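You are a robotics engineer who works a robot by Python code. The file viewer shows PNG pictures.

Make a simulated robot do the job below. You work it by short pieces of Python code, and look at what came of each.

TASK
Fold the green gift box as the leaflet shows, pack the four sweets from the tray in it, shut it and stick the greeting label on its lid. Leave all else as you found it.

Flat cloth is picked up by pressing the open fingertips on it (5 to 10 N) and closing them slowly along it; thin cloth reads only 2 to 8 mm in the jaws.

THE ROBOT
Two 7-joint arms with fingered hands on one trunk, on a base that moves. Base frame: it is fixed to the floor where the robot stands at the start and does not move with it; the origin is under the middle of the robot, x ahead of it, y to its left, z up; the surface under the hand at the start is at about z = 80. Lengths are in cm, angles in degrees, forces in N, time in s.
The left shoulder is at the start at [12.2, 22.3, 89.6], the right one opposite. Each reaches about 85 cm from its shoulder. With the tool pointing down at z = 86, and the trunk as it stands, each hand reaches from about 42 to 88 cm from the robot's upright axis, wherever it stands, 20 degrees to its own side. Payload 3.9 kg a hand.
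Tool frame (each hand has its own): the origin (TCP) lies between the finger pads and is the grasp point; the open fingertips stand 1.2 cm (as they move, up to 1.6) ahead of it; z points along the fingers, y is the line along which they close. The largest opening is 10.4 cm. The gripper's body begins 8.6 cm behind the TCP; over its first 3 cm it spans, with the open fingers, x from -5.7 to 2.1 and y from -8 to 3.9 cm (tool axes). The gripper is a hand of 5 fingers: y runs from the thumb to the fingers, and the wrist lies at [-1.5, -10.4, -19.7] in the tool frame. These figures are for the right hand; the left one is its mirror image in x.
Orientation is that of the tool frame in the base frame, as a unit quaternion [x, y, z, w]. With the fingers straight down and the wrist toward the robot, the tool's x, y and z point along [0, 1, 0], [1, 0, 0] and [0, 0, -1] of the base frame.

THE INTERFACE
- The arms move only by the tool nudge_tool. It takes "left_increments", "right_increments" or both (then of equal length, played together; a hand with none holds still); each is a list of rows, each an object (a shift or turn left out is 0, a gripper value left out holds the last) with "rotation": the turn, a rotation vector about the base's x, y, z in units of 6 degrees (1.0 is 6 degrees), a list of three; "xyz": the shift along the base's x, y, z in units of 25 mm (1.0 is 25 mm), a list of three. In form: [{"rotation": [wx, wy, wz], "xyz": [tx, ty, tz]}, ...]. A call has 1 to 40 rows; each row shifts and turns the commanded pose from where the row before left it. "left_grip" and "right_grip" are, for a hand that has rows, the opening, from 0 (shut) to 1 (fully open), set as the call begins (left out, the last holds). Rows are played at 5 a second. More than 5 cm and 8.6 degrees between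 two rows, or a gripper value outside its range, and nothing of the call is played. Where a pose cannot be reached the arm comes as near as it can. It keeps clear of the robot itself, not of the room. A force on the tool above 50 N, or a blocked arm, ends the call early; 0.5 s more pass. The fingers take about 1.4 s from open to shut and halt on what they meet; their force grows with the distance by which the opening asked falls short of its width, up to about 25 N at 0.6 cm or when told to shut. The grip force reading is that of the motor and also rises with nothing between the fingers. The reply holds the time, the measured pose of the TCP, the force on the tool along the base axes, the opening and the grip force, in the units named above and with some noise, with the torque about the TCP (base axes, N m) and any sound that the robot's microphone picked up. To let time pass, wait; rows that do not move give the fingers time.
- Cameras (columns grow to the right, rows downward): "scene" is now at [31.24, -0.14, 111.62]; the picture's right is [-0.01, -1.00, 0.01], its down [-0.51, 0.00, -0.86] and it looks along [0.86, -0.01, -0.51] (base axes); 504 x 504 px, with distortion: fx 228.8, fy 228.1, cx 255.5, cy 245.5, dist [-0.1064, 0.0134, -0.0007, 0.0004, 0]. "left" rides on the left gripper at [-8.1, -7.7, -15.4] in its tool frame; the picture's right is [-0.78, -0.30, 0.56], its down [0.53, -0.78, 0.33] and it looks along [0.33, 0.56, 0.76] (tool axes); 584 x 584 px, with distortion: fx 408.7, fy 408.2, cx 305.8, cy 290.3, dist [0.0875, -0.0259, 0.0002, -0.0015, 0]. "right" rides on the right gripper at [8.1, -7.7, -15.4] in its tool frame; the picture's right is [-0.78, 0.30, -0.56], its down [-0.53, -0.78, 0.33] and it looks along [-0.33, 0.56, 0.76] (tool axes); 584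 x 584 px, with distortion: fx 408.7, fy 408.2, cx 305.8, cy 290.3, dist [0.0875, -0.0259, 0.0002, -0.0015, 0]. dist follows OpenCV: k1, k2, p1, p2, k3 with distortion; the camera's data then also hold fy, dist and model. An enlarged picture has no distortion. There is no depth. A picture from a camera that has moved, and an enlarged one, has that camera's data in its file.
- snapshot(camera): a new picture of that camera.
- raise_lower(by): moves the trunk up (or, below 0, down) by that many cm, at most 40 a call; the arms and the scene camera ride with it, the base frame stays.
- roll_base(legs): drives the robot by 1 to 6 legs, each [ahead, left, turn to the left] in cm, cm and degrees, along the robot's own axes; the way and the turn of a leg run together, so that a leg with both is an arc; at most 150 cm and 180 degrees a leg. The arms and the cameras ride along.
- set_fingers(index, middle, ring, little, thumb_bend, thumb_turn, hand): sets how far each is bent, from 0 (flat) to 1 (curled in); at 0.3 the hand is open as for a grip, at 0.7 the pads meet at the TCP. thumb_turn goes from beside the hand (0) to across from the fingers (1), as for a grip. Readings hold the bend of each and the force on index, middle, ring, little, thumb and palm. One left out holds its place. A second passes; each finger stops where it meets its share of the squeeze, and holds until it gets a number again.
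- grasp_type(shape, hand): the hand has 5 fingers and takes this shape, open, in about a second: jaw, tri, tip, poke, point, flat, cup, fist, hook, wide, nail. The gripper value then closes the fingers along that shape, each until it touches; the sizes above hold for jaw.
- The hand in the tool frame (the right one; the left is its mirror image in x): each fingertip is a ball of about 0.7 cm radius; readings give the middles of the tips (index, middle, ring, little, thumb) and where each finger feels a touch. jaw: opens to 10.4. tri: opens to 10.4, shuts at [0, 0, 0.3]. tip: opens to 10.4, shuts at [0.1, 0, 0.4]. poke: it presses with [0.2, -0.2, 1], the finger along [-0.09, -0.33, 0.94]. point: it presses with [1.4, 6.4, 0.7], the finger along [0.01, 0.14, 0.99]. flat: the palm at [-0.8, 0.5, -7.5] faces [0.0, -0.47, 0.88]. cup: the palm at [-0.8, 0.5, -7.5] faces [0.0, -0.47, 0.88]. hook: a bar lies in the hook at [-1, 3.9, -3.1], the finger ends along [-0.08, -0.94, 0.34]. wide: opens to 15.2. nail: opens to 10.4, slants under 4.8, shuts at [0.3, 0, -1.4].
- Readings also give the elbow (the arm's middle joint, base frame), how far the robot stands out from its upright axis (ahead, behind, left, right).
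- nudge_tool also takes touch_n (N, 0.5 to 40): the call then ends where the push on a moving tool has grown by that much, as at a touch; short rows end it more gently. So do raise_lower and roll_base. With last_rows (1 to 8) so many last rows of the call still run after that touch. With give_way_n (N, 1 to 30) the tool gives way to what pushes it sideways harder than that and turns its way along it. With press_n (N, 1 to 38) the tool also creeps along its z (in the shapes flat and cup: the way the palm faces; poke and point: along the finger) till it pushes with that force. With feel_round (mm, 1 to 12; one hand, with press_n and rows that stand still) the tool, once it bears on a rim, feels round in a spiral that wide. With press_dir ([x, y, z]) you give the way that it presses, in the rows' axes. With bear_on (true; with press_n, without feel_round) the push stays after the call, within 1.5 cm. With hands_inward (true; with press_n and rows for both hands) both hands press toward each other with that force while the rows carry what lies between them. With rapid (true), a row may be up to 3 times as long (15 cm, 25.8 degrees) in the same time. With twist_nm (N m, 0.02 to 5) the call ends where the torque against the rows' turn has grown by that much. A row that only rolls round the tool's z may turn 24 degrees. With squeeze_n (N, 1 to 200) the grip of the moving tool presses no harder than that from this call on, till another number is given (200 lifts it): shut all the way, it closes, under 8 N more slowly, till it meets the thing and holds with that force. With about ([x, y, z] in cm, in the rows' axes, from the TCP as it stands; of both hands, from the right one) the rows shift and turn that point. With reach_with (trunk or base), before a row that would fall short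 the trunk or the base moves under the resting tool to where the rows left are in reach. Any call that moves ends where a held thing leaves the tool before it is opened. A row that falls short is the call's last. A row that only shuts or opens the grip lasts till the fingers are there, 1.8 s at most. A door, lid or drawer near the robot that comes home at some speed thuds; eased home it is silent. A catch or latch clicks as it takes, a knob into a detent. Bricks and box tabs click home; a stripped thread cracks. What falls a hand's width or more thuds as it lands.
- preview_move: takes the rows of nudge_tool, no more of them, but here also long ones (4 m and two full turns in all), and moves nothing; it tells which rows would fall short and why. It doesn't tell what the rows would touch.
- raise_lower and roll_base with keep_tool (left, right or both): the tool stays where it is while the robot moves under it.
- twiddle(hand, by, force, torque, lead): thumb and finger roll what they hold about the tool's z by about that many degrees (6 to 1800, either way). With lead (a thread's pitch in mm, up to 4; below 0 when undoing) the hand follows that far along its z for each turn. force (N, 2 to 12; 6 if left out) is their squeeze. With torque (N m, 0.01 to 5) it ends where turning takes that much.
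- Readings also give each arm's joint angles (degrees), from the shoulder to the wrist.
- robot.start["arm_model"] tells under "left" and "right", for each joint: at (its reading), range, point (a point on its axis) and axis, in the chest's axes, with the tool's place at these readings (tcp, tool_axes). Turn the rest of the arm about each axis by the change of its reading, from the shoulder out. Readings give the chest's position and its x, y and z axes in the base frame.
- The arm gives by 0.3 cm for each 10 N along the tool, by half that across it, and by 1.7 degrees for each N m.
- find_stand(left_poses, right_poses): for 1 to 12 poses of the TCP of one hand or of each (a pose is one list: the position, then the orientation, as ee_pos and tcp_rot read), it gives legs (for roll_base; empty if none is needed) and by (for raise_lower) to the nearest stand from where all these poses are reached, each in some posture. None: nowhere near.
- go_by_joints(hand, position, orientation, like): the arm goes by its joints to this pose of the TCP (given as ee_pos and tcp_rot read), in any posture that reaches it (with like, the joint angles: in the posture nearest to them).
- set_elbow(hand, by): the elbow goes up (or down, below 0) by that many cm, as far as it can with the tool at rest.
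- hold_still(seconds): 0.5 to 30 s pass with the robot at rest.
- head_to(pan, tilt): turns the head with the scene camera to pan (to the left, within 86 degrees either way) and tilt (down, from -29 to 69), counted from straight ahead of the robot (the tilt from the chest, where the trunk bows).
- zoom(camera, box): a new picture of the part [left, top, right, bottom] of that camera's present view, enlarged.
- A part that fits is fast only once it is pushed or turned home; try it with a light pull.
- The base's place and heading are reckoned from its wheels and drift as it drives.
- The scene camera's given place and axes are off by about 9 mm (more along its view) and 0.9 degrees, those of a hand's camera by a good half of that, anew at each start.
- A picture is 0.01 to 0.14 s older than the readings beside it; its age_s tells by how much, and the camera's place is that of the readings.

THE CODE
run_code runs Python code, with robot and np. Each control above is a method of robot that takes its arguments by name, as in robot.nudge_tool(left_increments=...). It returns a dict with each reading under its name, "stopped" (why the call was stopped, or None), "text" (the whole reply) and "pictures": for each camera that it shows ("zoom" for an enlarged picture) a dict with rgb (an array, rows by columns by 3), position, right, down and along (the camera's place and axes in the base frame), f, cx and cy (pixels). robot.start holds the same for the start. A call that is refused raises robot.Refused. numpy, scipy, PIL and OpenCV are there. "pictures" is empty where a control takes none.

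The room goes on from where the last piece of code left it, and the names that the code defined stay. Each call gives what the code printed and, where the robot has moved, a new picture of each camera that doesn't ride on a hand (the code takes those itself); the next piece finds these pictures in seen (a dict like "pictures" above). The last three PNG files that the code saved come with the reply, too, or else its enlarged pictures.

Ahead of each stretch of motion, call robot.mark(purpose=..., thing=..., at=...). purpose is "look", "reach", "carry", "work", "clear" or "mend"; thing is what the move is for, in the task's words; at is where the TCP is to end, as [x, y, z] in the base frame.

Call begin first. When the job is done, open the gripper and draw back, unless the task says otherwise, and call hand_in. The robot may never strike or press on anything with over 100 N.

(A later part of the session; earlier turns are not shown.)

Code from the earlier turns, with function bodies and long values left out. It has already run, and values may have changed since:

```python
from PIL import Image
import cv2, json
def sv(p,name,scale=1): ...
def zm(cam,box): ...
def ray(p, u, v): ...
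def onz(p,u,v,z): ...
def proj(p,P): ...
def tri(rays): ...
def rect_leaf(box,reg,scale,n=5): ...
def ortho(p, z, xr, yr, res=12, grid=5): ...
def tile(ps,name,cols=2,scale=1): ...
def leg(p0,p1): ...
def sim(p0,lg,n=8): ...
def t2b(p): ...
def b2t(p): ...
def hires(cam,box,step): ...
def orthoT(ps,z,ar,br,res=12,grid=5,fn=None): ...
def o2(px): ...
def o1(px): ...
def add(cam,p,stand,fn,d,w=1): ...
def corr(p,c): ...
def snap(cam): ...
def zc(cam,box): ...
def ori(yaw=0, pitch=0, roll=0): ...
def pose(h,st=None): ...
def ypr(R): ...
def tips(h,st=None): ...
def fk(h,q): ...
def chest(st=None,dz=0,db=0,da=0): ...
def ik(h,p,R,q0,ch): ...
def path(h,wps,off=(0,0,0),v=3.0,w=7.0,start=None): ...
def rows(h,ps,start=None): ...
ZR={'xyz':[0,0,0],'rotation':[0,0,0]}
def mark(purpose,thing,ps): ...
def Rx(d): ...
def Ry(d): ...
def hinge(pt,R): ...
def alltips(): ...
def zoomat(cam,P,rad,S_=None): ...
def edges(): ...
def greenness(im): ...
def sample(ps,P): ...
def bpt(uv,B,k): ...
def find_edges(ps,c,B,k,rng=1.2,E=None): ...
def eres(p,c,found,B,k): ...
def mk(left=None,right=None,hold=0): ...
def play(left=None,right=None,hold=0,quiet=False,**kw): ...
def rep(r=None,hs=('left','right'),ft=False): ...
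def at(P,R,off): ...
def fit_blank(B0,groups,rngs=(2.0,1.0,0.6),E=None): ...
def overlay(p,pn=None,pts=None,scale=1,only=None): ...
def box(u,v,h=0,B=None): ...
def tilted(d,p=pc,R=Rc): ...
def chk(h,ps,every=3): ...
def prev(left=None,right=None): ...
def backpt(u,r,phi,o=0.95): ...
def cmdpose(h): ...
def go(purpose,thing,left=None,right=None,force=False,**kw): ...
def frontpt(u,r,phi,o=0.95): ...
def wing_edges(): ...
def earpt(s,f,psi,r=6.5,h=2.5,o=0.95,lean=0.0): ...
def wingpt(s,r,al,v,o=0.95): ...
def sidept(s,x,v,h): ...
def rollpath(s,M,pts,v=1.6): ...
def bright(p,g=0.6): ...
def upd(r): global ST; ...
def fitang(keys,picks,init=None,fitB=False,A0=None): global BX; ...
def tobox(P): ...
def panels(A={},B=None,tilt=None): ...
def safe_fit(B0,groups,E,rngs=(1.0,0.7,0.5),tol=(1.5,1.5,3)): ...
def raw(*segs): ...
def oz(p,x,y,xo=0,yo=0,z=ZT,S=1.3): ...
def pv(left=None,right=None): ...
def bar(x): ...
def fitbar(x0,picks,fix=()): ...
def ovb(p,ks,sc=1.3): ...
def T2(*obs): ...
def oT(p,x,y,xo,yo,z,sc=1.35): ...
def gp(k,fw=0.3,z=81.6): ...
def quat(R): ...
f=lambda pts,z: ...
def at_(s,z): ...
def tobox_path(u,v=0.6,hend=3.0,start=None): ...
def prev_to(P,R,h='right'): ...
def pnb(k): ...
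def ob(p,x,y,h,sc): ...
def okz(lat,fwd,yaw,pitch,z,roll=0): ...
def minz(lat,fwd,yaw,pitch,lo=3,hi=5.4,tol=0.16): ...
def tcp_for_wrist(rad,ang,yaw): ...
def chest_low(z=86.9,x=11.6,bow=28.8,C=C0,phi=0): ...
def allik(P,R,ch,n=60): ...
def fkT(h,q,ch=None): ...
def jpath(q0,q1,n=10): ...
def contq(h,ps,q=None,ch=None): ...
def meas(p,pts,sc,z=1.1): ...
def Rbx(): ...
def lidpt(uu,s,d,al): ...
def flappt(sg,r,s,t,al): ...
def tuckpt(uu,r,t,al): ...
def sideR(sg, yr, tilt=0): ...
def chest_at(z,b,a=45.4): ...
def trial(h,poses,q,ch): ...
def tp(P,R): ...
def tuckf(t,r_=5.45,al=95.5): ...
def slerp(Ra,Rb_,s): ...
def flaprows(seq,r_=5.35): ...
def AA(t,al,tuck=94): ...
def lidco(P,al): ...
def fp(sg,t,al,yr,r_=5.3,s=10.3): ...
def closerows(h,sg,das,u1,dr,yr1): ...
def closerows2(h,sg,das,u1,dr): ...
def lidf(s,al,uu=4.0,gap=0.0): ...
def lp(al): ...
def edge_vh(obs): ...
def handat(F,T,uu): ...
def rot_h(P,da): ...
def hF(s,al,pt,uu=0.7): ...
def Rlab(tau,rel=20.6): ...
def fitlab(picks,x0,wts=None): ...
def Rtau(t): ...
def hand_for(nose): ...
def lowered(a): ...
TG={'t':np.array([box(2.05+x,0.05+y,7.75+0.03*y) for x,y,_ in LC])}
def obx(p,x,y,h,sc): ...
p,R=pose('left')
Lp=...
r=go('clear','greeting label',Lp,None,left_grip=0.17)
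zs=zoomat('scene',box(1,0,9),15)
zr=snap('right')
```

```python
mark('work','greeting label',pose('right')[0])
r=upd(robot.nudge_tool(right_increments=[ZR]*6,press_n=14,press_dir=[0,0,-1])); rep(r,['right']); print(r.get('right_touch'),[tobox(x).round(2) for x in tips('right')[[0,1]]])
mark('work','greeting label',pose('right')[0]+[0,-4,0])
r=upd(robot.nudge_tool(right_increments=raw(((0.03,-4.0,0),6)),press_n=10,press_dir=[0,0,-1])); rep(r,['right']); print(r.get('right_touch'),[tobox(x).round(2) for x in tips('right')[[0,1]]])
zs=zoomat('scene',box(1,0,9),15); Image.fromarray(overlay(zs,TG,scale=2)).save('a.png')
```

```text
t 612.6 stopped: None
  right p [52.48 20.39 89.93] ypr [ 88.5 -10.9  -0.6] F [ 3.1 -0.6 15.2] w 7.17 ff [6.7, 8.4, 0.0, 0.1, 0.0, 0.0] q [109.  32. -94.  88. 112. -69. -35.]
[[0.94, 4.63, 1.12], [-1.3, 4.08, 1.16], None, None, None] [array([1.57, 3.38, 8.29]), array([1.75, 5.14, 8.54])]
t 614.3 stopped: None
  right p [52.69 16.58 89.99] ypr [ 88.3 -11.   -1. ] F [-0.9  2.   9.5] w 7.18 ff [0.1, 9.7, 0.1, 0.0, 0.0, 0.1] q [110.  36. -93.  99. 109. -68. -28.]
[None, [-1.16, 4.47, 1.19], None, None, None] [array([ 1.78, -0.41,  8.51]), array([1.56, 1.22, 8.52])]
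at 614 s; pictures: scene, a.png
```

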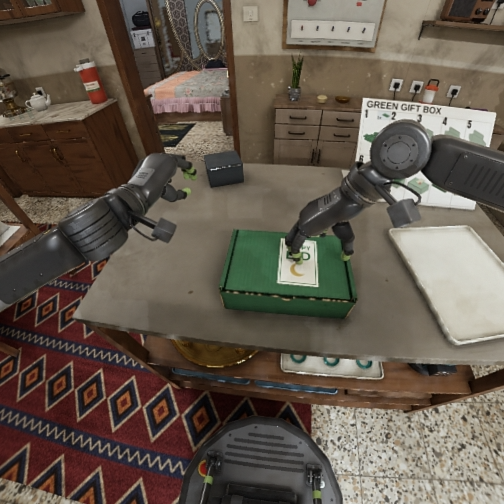

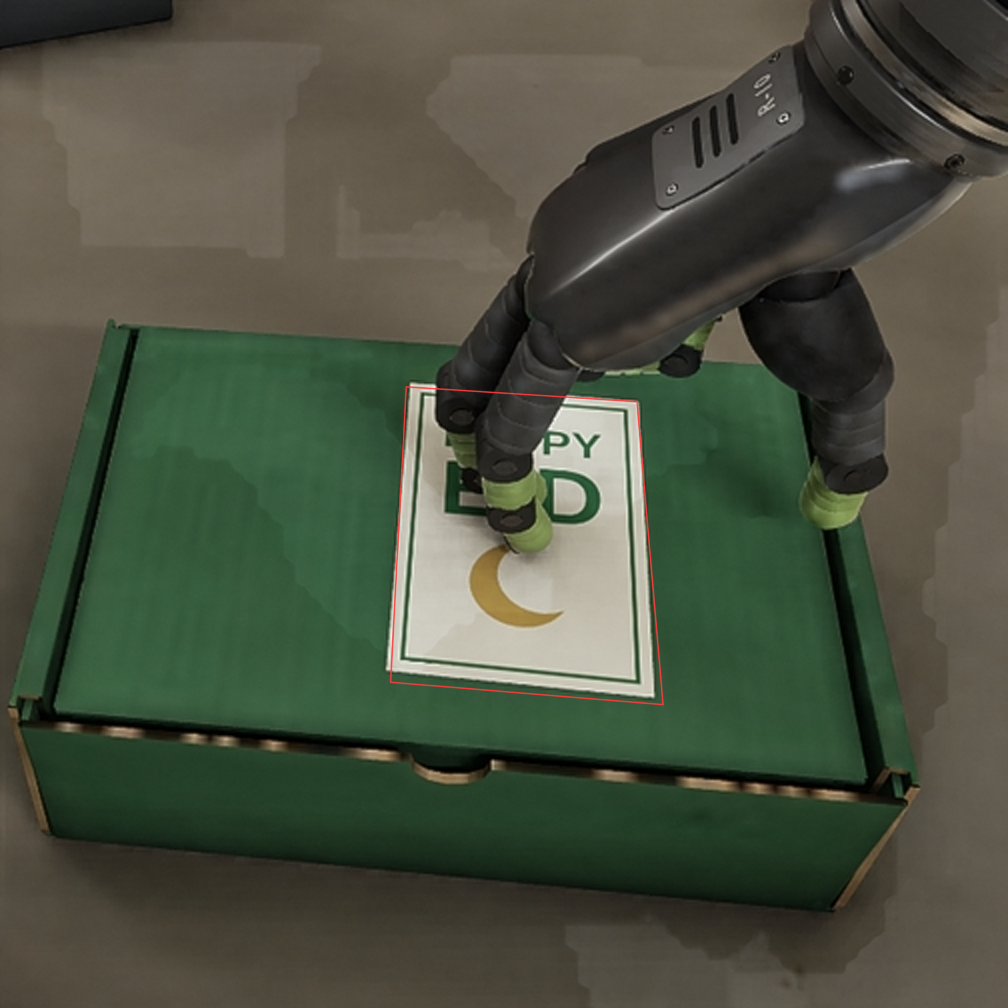

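```python
p,R=pose('right'); mark('work','greeting label',p+[-2,-4.4,0])
r=upd(robot.nudge_tool(right_increments=raw(((0.1,-4.3,0),5),((2.5,0,0),3),((0,8.2,0),7),((-4.6,0,0),4),((0,-8.2,0),7))+[ZR],press_n=11,press_dir=[0,0,-1])); rep(r,['right']); print(r.get('right_touch'),[tobox(x).round(2) for x in tips('right')[[0,1]]])
p,R=pose('right')
Rp=path('right',[(p+[0,0,1.5],R,0.8),(p+[3,1.5,6],R,2.2),((70,22,100),ori(70,0),3.0)],w=6)
Lp=[pose('left')]
r=go('clear','greeting label',Lp,Rp,left_grip=0.8,right_grip=0.8)
zs=zoomat('scene',box(0,0,6),17); sv(zs,'a.png',2)
zr=snap('right'); zl=snap('left'); tile([zl,zr],'b.png',2,1.3)
```

```text
t 620.3 stopped: None
  right p [50.72 12.31 89.86] ypr [ 87.9 -11.   -0.8] F [-1.9  2.4 10. ] w 7.17 ff [0.1, 9.9, 0.0, 0.0, 0.0, 0.1] q [107.  36. -89. 108. 104. -68. -17.]
[None, [-1.21, 4.3, 1.19], None, None, None] [array([-0.23, -4.65,  8.38]), array([-0.24, -3.06,  8.49])]
t 623.9 stopped: None
  left p [24.07 28.05 97.38] ypr [-12.   48.1  -0.1] F [-0.1 -0.5  0.2] w 8.36 ff [0.1, 0.1, 0.1, 0.0, 0.0, 0.1] q [ 66.  63. -57. 124.   7. -46.  71.]
  right p [ 70.21  21.99 100.32] ypr [70.7 -1.1  0.7] F [ 0.3 -0.4  0.6] w 8.49 ff [0.0, 0.0, 0.0, 0.1, 0.0, 0.1] q [110.  54. -80.  84. 117. -81. -37.]
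at 624 s; pictures: scene, a.png, b.png
```

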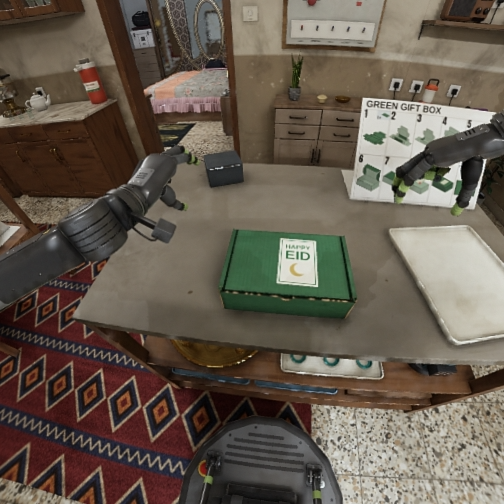

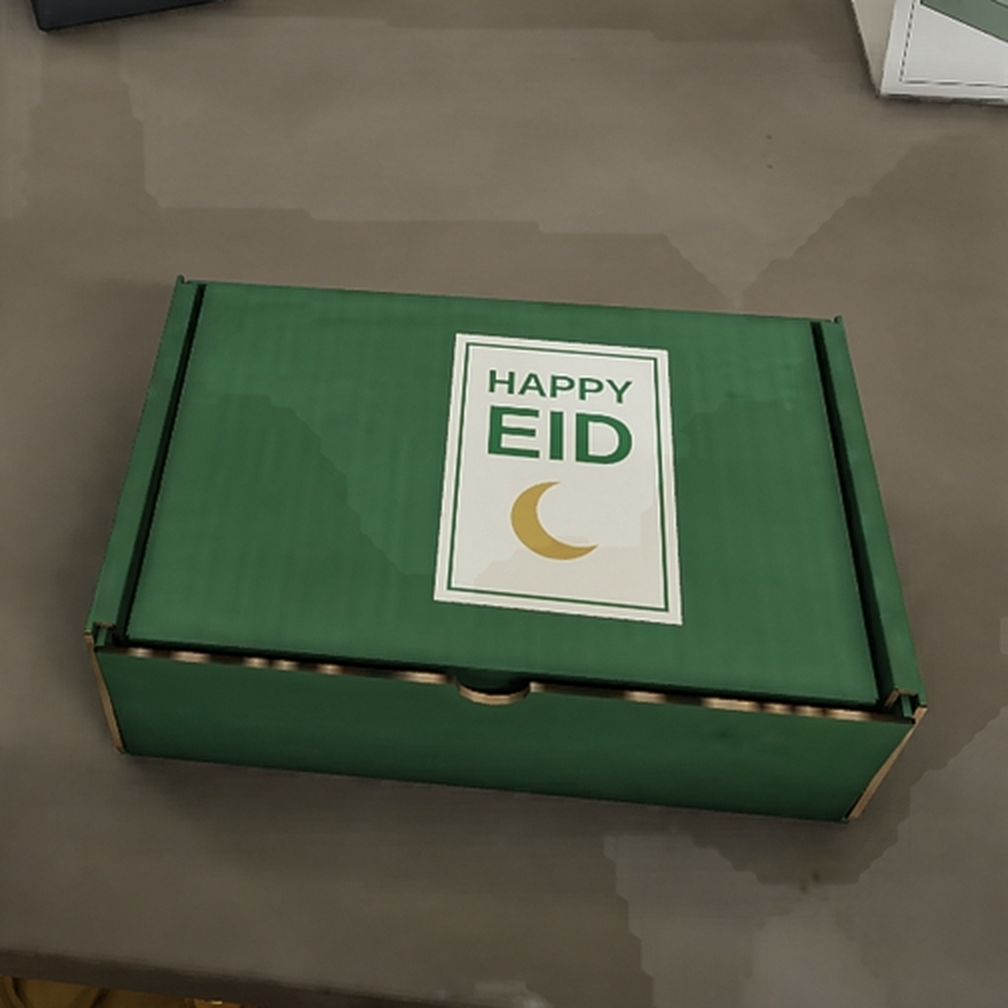

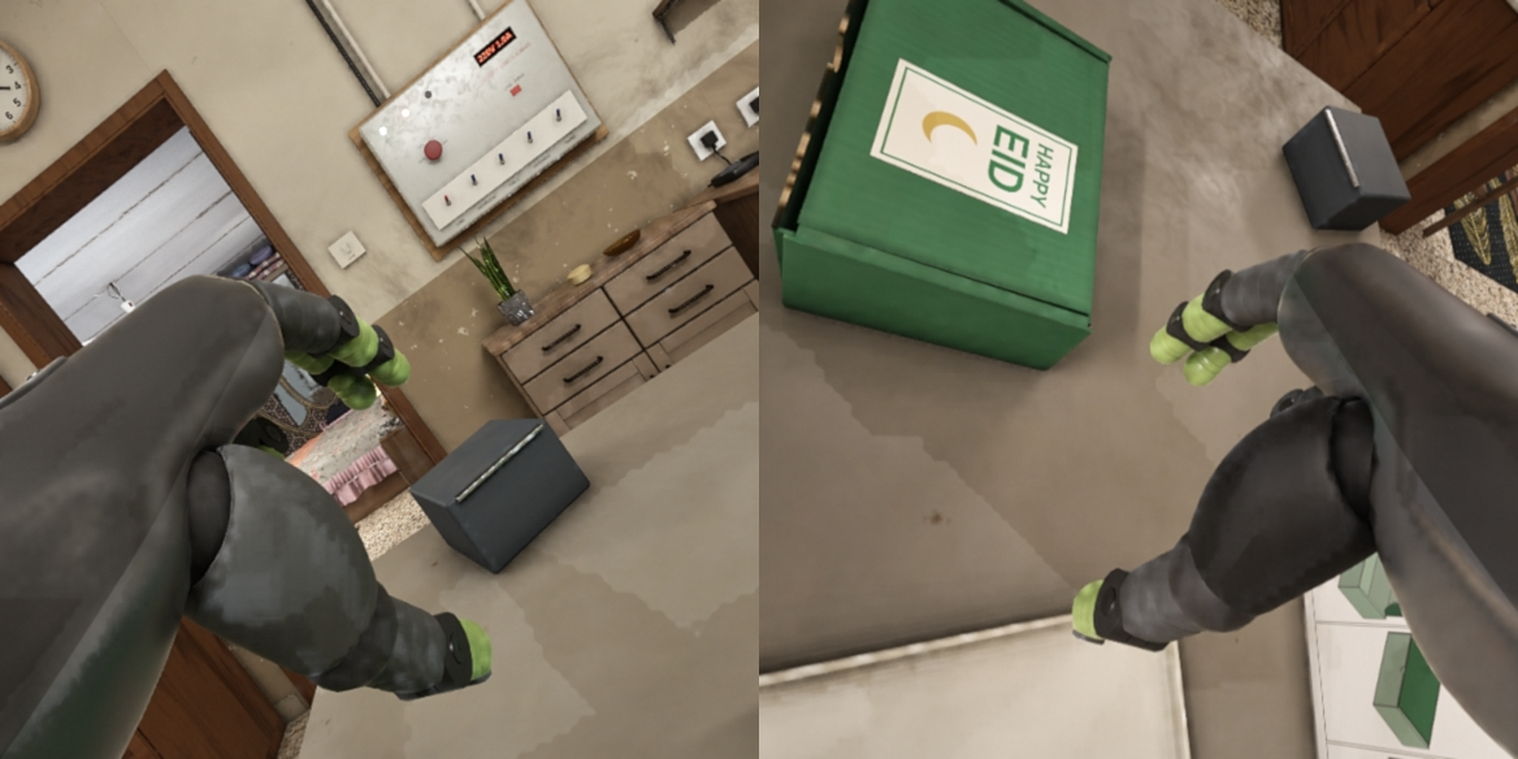

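```python
src=np.float32([[204,285],[812,322],[878,704],[128,637]]); dst=np.float32([[-11.3,7.75],[11.3,7.75],[11.3,-7.75],[-11.3,-7.75]])
lab=cv2.perspectiveTransform(np.float32([[[456,334],[667,351],[682,625],[434,600]]]),cv2.getPerspectiveTransform(src,dst))[0]
print(lab.round(2),lab.mean(0).round(2),np.degrees(np.arctan2(*(lab[1]-lab[0]+lab[2]-lab[3])[::-1])).round(1))
r=upd(robot.hold_still(seconds=3)); print(r['left_finger forces'],r['right_finger forces'])
z9=zoomat('scene',box(0,0,6),17); zr=zoomat('right',box(8,-2,6),12)
tile([z9,zr],'a.png',2,1.4)
print('dispenser',oT(zoomat('scene',[24,57,86],13),0,0,0,0,80) and [oT(snap('scene'),x,y,0,0,80,1) for x,y in [(210,186),(242,183)]])
```

```text
[[-1.61  6.03]
 [ 5.99  5.85]
 [ 5.78 -5.61]
 [-1.87 -5.46]] [2.07 0.2 ] -1.2
[0.0, 0.0, 0.0, 0.0, 0.1, 0.0] [0.1, 0.1, 0.1, 0.1, 0.0, 0.0]
dispenser [[19.63, 53.85], [30.59, 56.56]]
at 627 s; pictures: scene, a.png
```

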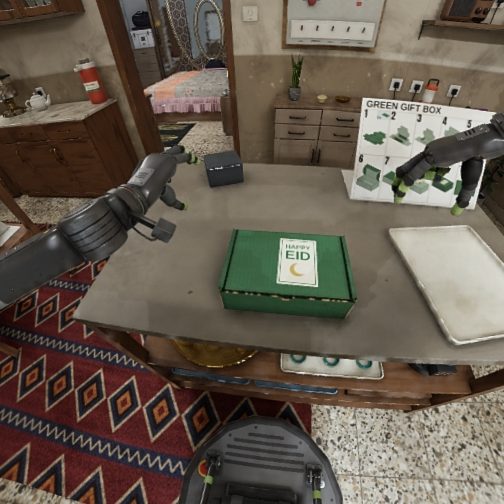

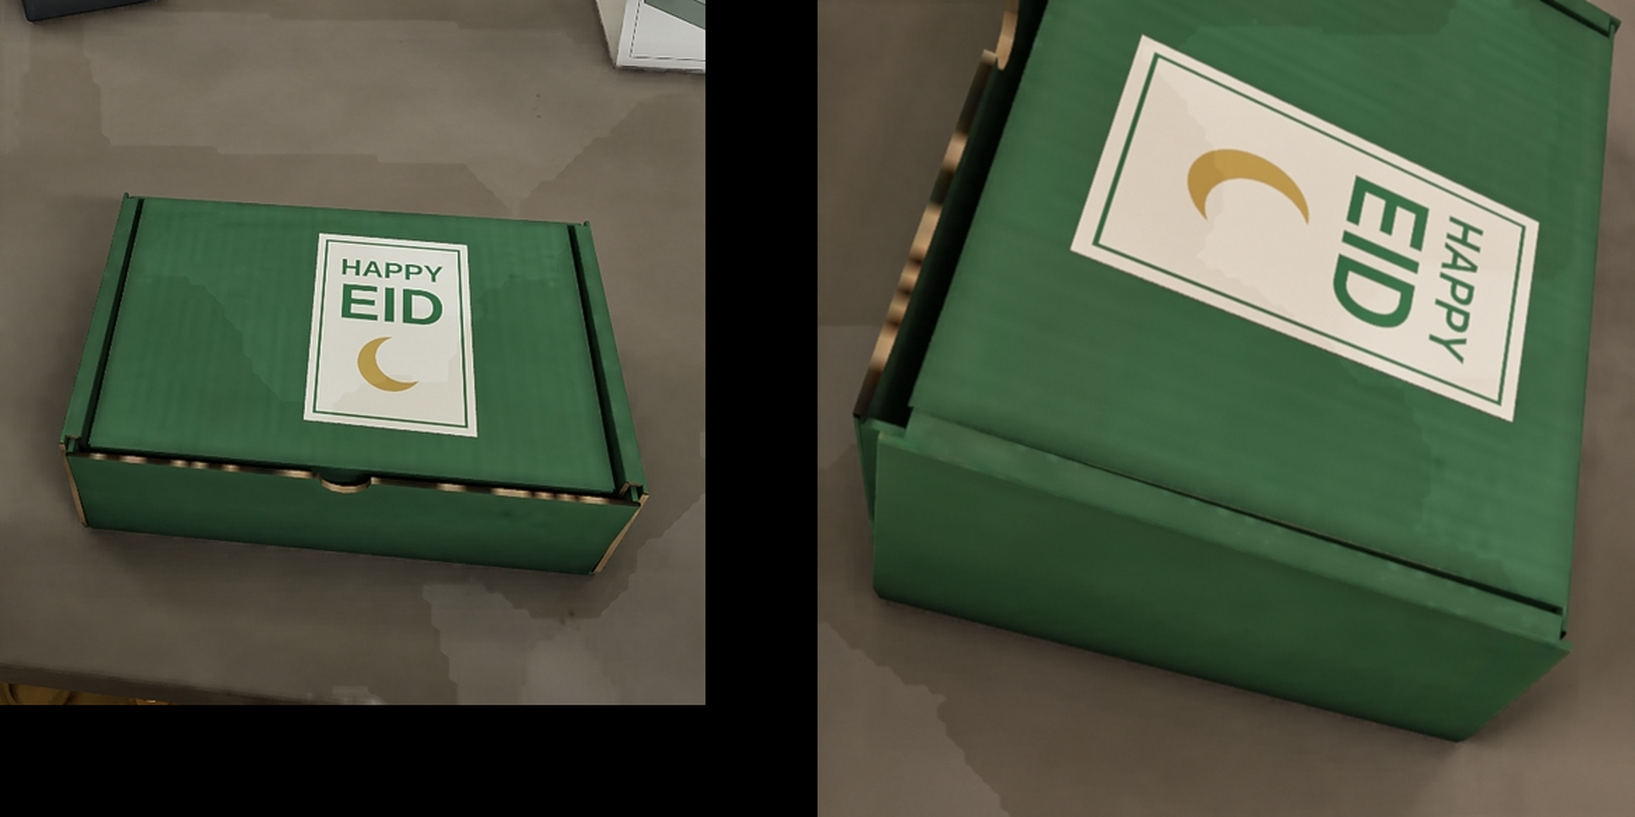

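Request:
hand_in()

```text
Handed in.
```

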